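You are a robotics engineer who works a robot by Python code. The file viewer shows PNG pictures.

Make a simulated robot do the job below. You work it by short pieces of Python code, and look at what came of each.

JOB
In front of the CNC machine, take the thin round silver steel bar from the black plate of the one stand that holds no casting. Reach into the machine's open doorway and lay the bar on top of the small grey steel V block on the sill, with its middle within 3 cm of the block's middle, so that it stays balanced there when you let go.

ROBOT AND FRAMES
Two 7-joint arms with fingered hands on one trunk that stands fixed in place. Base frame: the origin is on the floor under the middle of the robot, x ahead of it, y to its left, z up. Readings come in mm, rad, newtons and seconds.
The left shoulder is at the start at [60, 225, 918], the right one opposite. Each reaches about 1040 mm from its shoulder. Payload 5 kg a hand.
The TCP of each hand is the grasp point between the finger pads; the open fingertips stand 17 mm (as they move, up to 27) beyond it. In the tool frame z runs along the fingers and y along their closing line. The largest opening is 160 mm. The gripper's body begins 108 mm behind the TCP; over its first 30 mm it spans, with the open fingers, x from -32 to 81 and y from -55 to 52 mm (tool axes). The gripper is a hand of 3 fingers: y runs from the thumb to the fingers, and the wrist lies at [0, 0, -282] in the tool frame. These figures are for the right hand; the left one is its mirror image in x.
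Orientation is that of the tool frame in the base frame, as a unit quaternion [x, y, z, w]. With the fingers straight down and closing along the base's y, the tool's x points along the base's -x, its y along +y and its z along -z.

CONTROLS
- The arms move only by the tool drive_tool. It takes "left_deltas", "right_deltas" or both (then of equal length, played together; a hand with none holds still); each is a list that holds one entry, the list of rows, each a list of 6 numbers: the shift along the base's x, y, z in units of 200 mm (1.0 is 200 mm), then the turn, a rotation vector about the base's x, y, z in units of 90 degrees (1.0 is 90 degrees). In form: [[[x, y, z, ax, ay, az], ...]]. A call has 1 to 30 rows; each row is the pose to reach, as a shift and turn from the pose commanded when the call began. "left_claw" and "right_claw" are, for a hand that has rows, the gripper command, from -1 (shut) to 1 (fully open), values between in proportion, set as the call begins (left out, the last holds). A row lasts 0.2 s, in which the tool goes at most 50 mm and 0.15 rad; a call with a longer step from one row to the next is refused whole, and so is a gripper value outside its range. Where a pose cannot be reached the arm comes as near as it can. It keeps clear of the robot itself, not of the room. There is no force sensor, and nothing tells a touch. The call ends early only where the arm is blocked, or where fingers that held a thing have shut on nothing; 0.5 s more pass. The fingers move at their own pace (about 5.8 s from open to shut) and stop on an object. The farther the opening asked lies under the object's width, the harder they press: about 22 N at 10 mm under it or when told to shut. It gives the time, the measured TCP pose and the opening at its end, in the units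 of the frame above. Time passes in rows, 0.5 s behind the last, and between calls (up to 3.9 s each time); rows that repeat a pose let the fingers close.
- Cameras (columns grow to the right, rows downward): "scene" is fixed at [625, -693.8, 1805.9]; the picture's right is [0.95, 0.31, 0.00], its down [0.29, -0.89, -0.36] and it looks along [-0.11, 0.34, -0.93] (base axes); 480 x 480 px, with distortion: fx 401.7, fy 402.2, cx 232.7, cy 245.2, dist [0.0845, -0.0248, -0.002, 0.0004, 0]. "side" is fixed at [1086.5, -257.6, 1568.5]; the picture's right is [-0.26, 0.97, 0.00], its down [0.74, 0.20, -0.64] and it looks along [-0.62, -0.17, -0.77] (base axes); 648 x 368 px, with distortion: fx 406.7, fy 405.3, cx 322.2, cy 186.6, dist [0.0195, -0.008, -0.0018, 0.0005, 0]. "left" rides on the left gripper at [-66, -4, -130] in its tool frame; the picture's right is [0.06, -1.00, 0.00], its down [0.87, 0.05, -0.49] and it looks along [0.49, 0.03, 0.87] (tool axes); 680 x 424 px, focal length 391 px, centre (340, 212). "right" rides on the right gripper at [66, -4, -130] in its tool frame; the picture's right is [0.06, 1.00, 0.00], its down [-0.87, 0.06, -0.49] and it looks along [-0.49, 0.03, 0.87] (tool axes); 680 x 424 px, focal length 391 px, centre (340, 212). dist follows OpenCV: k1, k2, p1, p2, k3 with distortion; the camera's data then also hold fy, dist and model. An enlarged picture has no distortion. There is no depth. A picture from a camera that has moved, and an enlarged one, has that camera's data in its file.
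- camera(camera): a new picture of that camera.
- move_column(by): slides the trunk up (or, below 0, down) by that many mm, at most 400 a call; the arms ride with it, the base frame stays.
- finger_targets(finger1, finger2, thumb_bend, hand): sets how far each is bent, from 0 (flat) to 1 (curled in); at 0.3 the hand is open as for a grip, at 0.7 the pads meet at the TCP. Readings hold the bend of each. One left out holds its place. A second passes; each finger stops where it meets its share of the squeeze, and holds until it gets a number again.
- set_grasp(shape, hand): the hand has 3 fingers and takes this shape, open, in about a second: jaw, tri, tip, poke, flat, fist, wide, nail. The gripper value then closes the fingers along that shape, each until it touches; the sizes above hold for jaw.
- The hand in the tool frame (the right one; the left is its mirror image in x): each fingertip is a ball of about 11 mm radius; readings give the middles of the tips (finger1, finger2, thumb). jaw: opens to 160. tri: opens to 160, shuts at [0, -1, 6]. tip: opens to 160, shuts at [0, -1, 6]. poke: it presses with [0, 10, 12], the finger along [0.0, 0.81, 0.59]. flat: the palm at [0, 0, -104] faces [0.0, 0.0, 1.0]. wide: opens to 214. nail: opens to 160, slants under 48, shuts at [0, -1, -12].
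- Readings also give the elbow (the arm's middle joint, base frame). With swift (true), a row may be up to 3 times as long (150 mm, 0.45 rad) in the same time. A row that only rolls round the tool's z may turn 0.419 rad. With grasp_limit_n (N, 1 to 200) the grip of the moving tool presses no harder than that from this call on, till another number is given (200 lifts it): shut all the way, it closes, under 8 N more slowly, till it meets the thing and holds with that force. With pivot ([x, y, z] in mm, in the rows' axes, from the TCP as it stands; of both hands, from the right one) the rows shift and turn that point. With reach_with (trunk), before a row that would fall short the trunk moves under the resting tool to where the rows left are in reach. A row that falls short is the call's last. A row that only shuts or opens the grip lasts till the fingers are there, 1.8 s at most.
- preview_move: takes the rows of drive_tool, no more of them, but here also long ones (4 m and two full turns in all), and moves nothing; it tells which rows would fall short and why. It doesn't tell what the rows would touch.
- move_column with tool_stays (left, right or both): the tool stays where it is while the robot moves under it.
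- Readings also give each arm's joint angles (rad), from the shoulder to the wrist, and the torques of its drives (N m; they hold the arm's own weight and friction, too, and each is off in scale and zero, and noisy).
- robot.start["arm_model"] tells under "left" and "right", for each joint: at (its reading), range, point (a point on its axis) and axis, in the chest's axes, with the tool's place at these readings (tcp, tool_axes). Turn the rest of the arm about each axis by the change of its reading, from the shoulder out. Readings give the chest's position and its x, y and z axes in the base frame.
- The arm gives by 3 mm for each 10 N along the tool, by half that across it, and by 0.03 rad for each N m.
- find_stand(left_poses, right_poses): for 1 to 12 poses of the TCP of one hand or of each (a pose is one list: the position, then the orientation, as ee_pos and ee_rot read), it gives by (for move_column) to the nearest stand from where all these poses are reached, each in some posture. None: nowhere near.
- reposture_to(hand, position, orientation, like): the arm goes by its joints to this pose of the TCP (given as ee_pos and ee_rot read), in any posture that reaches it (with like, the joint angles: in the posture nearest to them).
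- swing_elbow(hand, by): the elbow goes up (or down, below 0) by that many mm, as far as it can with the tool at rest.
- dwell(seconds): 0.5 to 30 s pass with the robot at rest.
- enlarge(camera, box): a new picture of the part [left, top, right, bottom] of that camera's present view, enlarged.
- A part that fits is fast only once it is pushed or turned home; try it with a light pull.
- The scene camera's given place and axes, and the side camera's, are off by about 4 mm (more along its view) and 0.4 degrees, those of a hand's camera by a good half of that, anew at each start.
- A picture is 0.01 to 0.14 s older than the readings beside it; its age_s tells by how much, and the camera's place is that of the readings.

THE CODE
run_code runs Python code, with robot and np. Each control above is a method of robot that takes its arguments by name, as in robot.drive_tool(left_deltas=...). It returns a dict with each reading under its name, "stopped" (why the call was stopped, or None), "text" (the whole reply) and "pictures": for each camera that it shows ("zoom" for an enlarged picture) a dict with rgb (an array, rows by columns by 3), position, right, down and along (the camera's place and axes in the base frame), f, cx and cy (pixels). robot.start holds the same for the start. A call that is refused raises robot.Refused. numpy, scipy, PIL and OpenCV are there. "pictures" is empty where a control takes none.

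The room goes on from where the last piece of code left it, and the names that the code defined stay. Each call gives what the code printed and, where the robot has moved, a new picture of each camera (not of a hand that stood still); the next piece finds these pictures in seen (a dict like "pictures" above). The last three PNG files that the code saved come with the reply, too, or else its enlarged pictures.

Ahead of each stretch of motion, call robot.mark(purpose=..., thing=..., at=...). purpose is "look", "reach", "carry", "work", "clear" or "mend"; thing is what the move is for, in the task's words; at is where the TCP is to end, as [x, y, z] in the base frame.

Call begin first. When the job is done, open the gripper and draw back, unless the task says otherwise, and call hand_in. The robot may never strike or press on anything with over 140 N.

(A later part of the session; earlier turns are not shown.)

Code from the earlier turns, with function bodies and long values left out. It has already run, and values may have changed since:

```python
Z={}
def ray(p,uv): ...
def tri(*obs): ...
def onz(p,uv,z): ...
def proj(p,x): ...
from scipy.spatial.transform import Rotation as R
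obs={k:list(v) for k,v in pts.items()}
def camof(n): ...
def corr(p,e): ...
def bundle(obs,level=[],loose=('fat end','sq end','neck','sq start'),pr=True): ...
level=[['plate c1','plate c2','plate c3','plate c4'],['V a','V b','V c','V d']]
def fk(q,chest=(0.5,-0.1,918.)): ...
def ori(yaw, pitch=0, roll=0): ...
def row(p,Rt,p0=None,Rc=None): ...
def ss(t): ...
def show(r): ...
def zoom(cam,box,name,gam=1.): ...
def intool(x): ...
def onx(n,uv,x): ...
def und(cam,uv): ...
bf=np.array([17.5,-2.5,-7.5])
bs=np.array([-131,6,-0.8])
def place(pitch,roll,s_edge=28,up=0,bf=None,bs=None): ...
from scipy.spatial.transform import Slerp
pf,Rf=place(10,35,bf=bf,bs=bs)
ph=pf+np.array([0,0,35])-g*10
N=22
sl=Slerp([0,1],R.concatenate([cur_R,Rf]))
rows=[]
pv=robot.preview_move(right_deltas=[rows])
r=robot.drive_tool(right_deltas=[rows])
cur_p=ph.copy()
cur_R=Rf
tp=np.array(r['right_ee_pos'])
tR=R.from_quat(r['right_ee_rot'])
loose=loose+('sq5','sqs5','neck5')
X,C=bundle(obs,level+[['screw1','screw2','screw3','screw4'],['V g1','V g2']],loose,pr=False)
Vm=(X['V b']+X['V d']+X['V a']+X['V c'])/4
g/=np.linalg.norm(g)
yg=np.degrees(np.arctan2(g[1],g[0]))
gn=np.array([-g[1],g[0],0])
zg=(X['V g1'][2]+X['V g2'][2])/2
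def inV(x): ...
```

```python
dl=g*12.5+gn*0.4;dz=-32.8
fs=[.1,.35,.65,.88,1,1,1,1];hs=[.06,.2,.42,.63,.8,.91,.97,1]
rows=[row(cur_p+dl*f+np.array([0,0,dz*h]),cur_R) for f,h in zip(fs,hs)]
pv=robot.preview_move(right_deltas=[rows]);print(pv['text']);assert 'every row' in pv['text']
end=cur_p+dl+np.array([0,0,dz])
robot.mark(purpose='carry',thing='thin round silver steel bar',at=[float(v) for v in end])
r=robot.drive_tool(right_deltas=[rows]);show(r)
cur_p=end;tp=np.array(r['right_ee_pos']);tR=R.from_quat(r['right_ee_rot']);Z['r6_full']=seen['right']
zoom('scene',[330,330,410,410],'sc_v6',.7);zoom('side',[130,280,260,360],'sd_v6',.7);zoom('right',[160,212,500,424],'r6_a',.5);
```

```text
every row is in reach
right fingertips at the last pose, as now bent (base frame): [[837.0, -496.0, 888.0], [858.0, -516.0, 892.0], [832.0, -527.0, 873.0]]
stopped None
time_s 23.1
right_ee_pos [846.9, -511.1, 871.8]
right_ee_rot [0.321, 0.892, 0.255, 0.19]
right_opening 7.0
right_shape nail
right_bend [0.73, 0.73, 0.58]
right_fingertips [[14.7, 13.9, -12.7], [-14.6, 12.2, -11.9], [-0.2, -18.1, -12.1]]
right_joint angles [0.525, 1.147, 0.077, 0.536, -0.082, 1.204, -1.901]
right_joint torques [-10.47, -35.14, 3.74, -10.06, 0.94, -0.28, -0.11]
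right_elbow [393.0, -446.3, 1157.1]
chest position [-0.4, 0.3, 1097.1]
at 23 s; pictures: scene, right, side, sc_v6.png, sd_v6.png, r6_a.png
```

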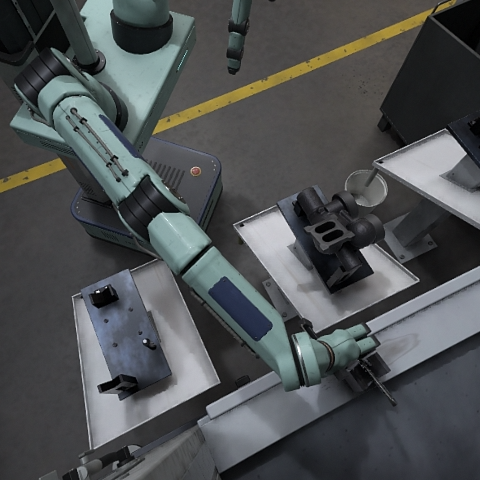

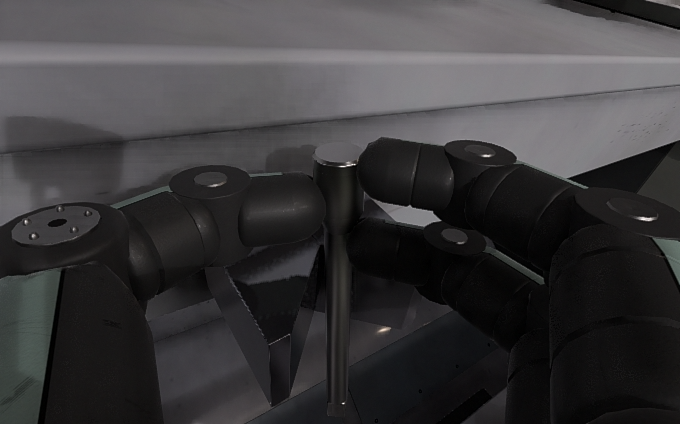

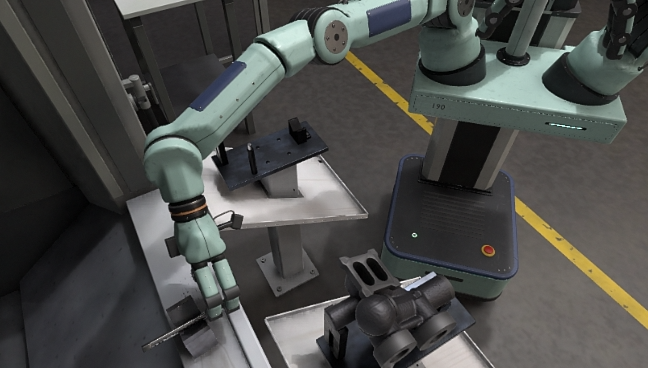

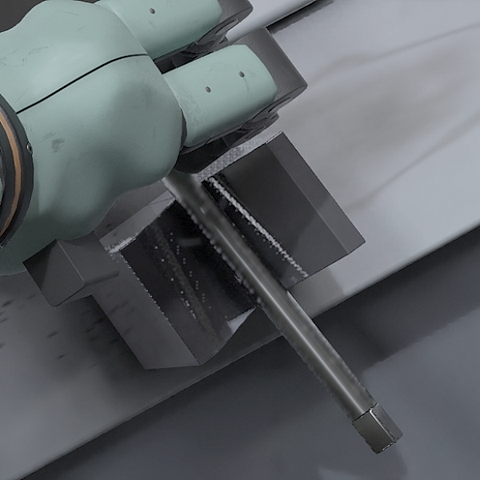

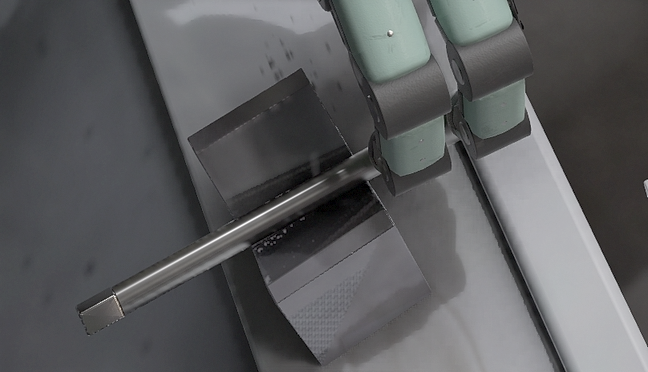

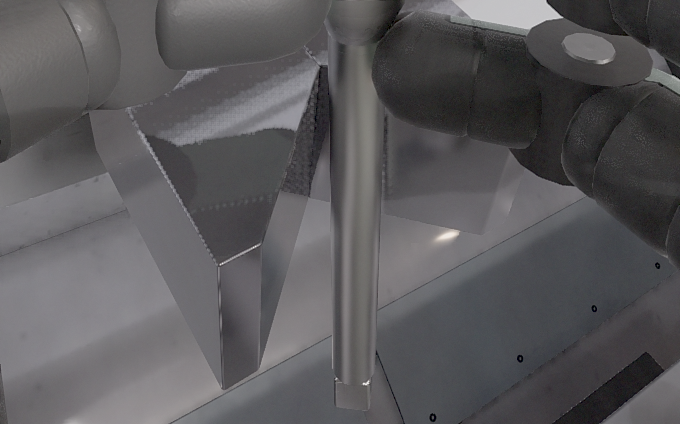

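```python
for k,uv in {'V a':(219,264),'V b':(223,389),'V a2':(262,243),'V b2':(259,369),'V g1':(320,65)}.items(): obs[k].append(('r6_a',uv))
obs['sq6']=[('sc_v6',(388,441)),('sd_v6',(82,318)),('r6_a',(353,396))]
obs['sqs6']=[('sc_v6',(364,413)),('sd_v6',(117,300)),('r6_a',(353,369))]
loose=loose+('sq6','sqs6');obs.pop('neck5')
X,C=bundle(obs,level+[['screw1','screw2','screw3','screw4'],['V g1','V g2']],loose,pr=False)
Vm=(X['V b']+X['V d']+X['V a']+X['V c'])/4;zg=(X['V g1'][2]+X['V g2'][2])/2
for k in ['V a','V b','V a2','V g1','sq6','sqs6']: print(k,inV(X[k]),intool(X[k]),[np.round(proj(C(n),X[k])-uv,1).tolist() for n,uv in obs[k]])
for x in [17,18,19]:
    e=onx('r6_full',(338,152),x);E=inV(tp+tR.apply(e));Q=inV(X['sq6']);print(e,E,np.linalg.norm(E-Q),'at edge',E+(Q-E)*(-22.6-E[0])/(Q[0]-E[0]))
print([inV(tp+tR.apply(t)) for t in r['right_fingertips']])
```

```text
V a [-22.47 -37.79  29.66] [-33.27 -19.76 -42.53] [[-0.4, 0.0], [-0.7, -0.0], [-0.2, 0.1], [0.4, -0.3]]
V b [ 22.72 -37.72  29.55] [-77.6  -21.57 -33.95] [[-0.2, 0.1], [-0.0, -0.0], [0.1, 0.3], [0.1, -0.2]]
V a2 [-22.21 -30.26  29.72] [-32.96 -13.59 -38.2 ] [[0.8, -0.3], [0.1, -0.2], [0.1, -0.3], [-0.4, 0.3]]
V g1 [-22.42  -0.29  -0.01] [-25.27  -6.29   2.66] [[-1.0, 0.1], [0.5, 0.7], [0.2, 0.4]]
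sq6 [78.16  0.99 27.69] [-128.76    6.73    0.09] [[-0.4, 2.4], [1.3, -0.5], [1.2, -0.4]]
sqs6 [66.77  1.01 25.42] [-117.18    5.89   -0.22] [[-0.4, 0.7], [0.0, -0.2], [0.6, -0.3]]
[ 17.   17.8 -11.4] [-67.5   14.52  17.69] 146.62689968955974 at edge [-22.6   10.35  20.77]
[ 18.    17.76 -14.06] [-68.98  13.03  19.61] 147.84904380887875 at edge [-22.6    9.24  22.16]
[ 19.    17.72 -16.72] [-70.45  11.55  21.54] 149.1154673624996 at edge [-22.6    8.15  23.52]
[array([-65.33,  10.41,  16.88]), array([-36.35,   7.26,  20.4 ]), array([-49.32, -16.48,   0.55])]
at 23 s; pictures: none, as the robot has not moved
```

```python
Z['r6_full']=robot.camera(camera='right')['pictures']['right']
for x in [17,18,19,20]:
    e=onx('r6_full',(338,152),x);E=inV(tp+tR.apply(e));Q=inV(X['sq6']);print(e,E,np.linalg.norm(E-Q),'at edge',E+(Q-E)*(-22.6-E[0])/(Q[0]-E[0]))
```

```text
[17.   -1.45 -2.52] [-65.07   3.9   -0.5 ] 146.00942264264273 at edge [-22.6    3.04   7.86]
[18.   -1.49 -5.18] [-66.55   2.42   1.42] 147.0809856597349 at edge [-22.6    1.99   9.4 ]
[19.   -1.53 -7.84] [-68.03   0.94   3.35] 148.19932843396634 at edge [-22.6    0.96  10.91]
[ 20.    -1.56 -10.5 ] [-69.5   -0.54   5.27] 149.36340019347566 at edge [-22.6   -0.05  12.39]
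at 23 s; pictures: none, as the robot has not moved
```

```python
d=-gn*0.8+np.array([0,0,-2.6])
end=cur_p+d
robot.mark(purpose='carry',thing='thin round silver steel bar',at=[float(v) for v in end])
r=robot.drive_tool(right_deltas=[[row(cur_p+d*.6,cur_R),row(end,cur_R)]]);show(r);cur_p=end
zoom('right',[160,212,500,424],'r7_a',.5)
robot.mark(purpose='clear',thing='thin round silver steel bar',at=[float(v) for v in end])
r=robot.drive_tool(right_deltas=[[[0,0,0,0,0,0]]],right_claw=-0.5);show(r)
zoom('scene',[330,330,410,410],'sc_v8',.7);zoom('side',[130,280,260,360],'sd_v8',.7);
```

```text
stopped None
time_s 23.8
right_ee_pos [846.8, -511.5, 870.5]
right_ee_rot [0.321, 0.892, 0.255, 0.19]
right_opening 7.0
right_shape nail
right_bend [0.73, 0.73, 0.58]
right_fingertips [[14.7, 13.9, -12.7], [-14.6, 12.2, -11.9], [-0.2, -18.1, -12.1]]
right_joint angles [0.527, 1.145, 0.08, 0.545, -0.079, 1.197, -1.902]
right_joint torques [-10.3, -35.48, 3.91, -10.21, 0.98, -0.31, -0.14]
right_elbow [391.4, -446.9, 1158.2]
chest position [-0.6, 0.4, 1097.1]
stopped None
time_s 25.5
right_ee_pos [846.9, -511.4, 870.6]
right_ee_rot [0.32, 0.892, 0.255, 0.191]
right_opening 39.0
right_shape nail
right_bend [0.64, 0.64, 0.5]
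right_fingertips [[15.1, 30.4, -12.1], [-15.7, 31.0, -12.2], [0.1, -32.1, -13.2]]
right_joint angles [0.527, 1.145, 0.08, 0.546, -0.079, 1.196, -1.902]
right_joint torques [-10.02, -34.4, 3.74, -10.31, 0.8, -0.11, -0.12]
right_elbow [391.4, -446.9, 1158.2]
chest position [-0.6, 0.4, 1097.1]
at 25 s; pictures: scene, right, side, r7_a.png, sc_v8.png, sd_v8.png
```

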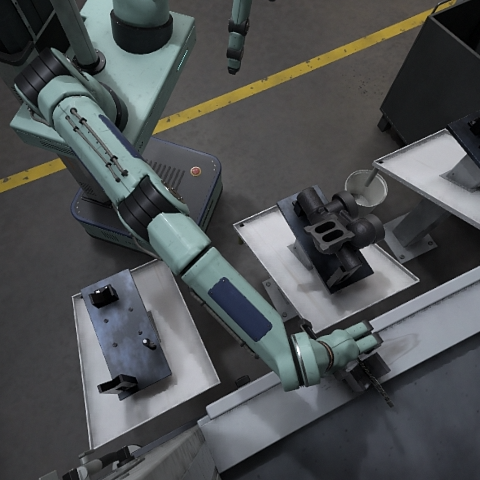

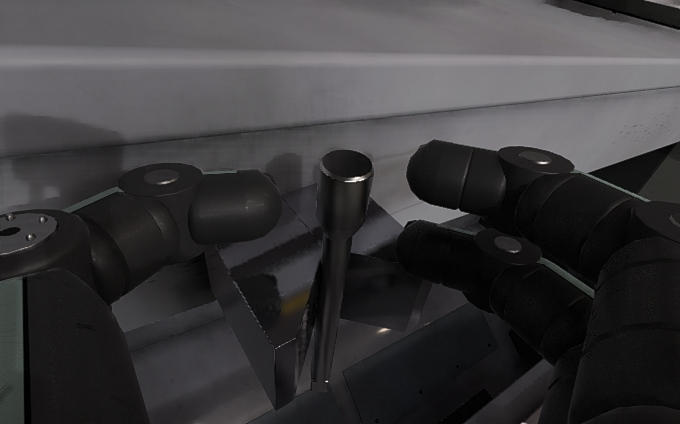

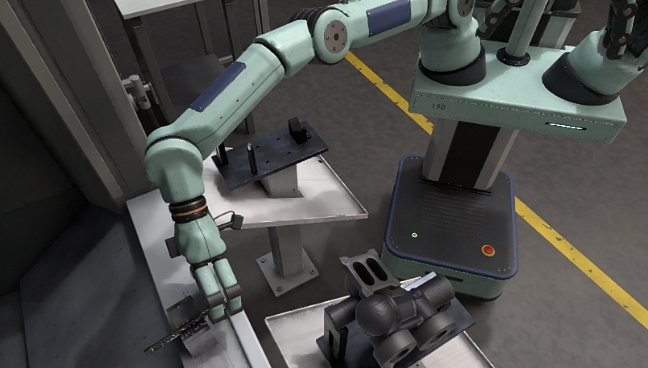

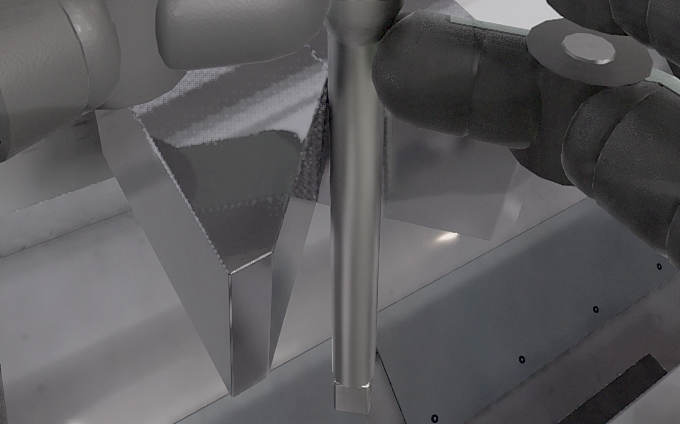

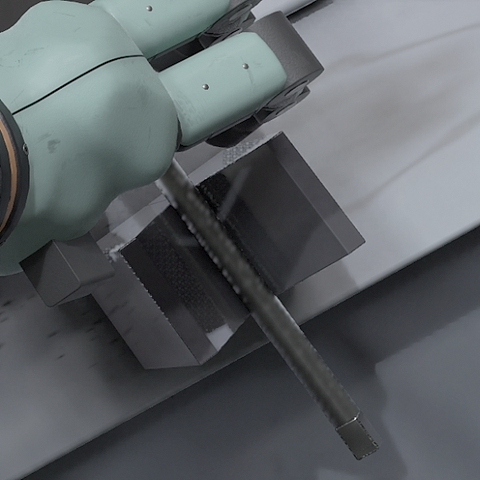

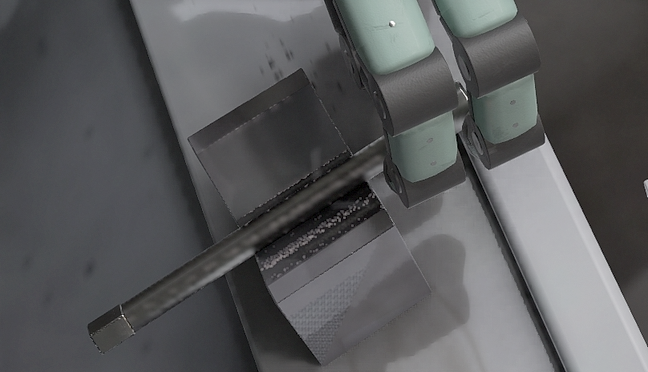

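```python
d=cur_R.apply([0,0,-65])-g*35
p1=cur_p+d;p2=np.array([600.,-490.,1040.]);R2=ori(yg)
robot.mark(purpose='clear',thing='thin round silver steel bar',at=[float(v) for v in p2])
rows=[row(cur_p+d*f,cur_R) for f in [.07,.25,.52,.8,1]]
pv=robot.preview_move(right_deltas=[rows+[row(p2,R2)]]);print(pv['text']);assert 'every row' in pv['text']
r=robot.drive_tool(right_deltas=[rows]);cur_p=p1;print(r['stopped'])
N=14;sl=Slerp([0,1],R.concatenate([cur_R,R2]))
rows=[row(cur_p+(p2-cur_p)*ss(i/N),sl(ss(i/N))) for i in range(1,N+1)]
r=robot.drive_tool(right_deltas=[rows],right_claw=1);show(r);cur_p=p2;cur_R=R2
```

```text
every row is in reach
right fingertips at the last pose, as now bent (base frame): [[605.0, -458.0, 1053.0], [629.0, -475.0, 1053.0], [578.0, -515.0, 1054.0]]
None
stopped None
time_s 30.3
right_ee_pos [600.2, -491.1, 1040.9]
right_ee_rot [0.329, 0.944, 0.002, 0.0]
right_opening 160.1
right_shape nail
right_bend [0.3, 0.3, 0.3]
right_fingertips [[14.4, 91.1, 6.9], [-15.8, 90.3, 6.4], [0.2, -92.0, 4.7]]
right_joint angles [0.138, 0.471, -0.265, 1.328, -0.635, 1.464, -1.634]
right_joint torques [-7.62, -23.29, 2.62, -10.42, -0.2, -0.08, -0.16]
right_elbow [274.1, -380.1, 1405.4]
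chest position [-0.5, 0.5, 1096.8]
at 30 s; pictures: scene, right, side
```

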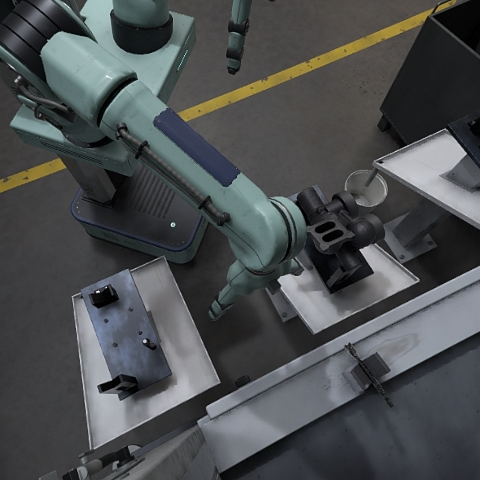

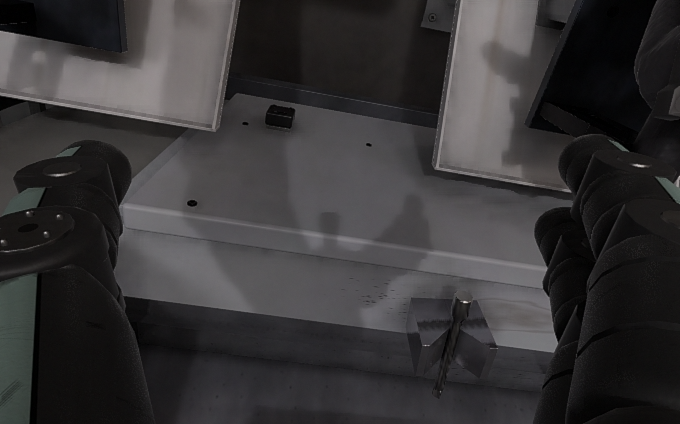

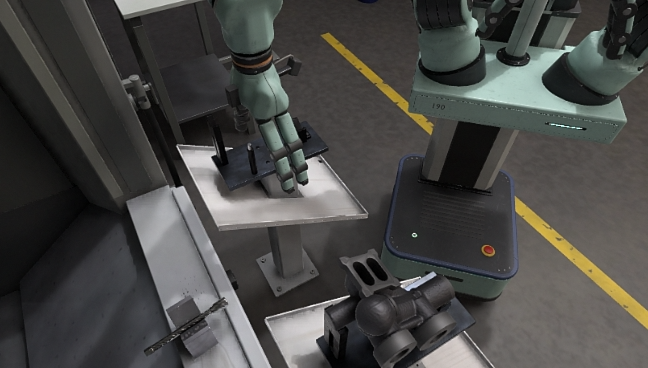

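```python
zoom('scene',[330,330,410,410],'sc_v9',.7);zoom('side',[130,280,260,360],'sd_v9',.7)
for n in ['sc_v9','sd_v9']: print({k:proj(C(n),X[k]).round().tolist() for k in ['V a','V b','V c','V d']})
```

```text
{'V a': [119.0, 250.0], 'V b': [200.0, 364.0], 'V c': [283.0, 131.0], 'V d': [365.0, 241.0]}
{'V a': [301.0, 68.0], 'V b': [188.0, 137.0], 'V c': [394.0, 226.0], 'V d': [276.0, 304.0]}
at 30 s; pictures: sc_v9.png, sd_v9.png
```

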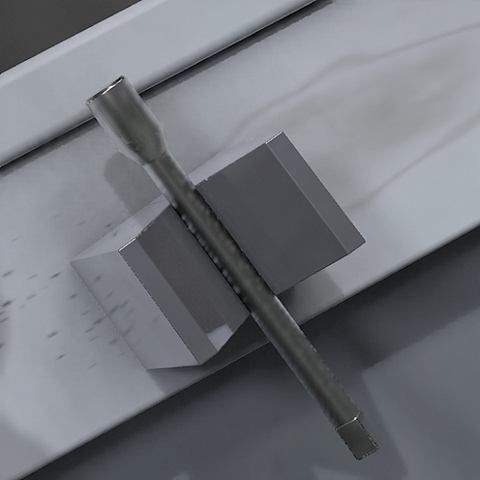

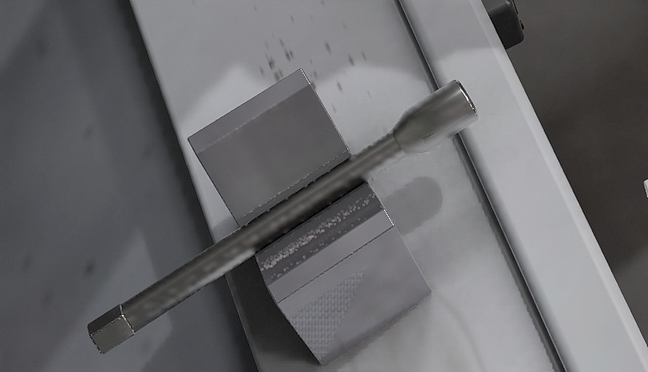

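```python
a,e1=tri((C('sc_v9'),(104,88)),(C('sd_v9'),(467,97)));b,e2=tri((C('sc_v9'),(368,453)),(C('sd_v9'),(94,339)))
print(inV(a),e1,inV(b),e2,'middle',inV((a+b)/2),np.linalg.norm(a-b))
```

```text
[-68.47  -0.73   8.45] [0.1, 0.1] [81.04 -0.43  6.79] [0.1, 0.1] middle [ 6.28 -0.58  7.62] 149.5184624162647
at 30 s; pictures: none, as the robot has not moved
```

Request:
hand_in()

```text
Handed in.
```

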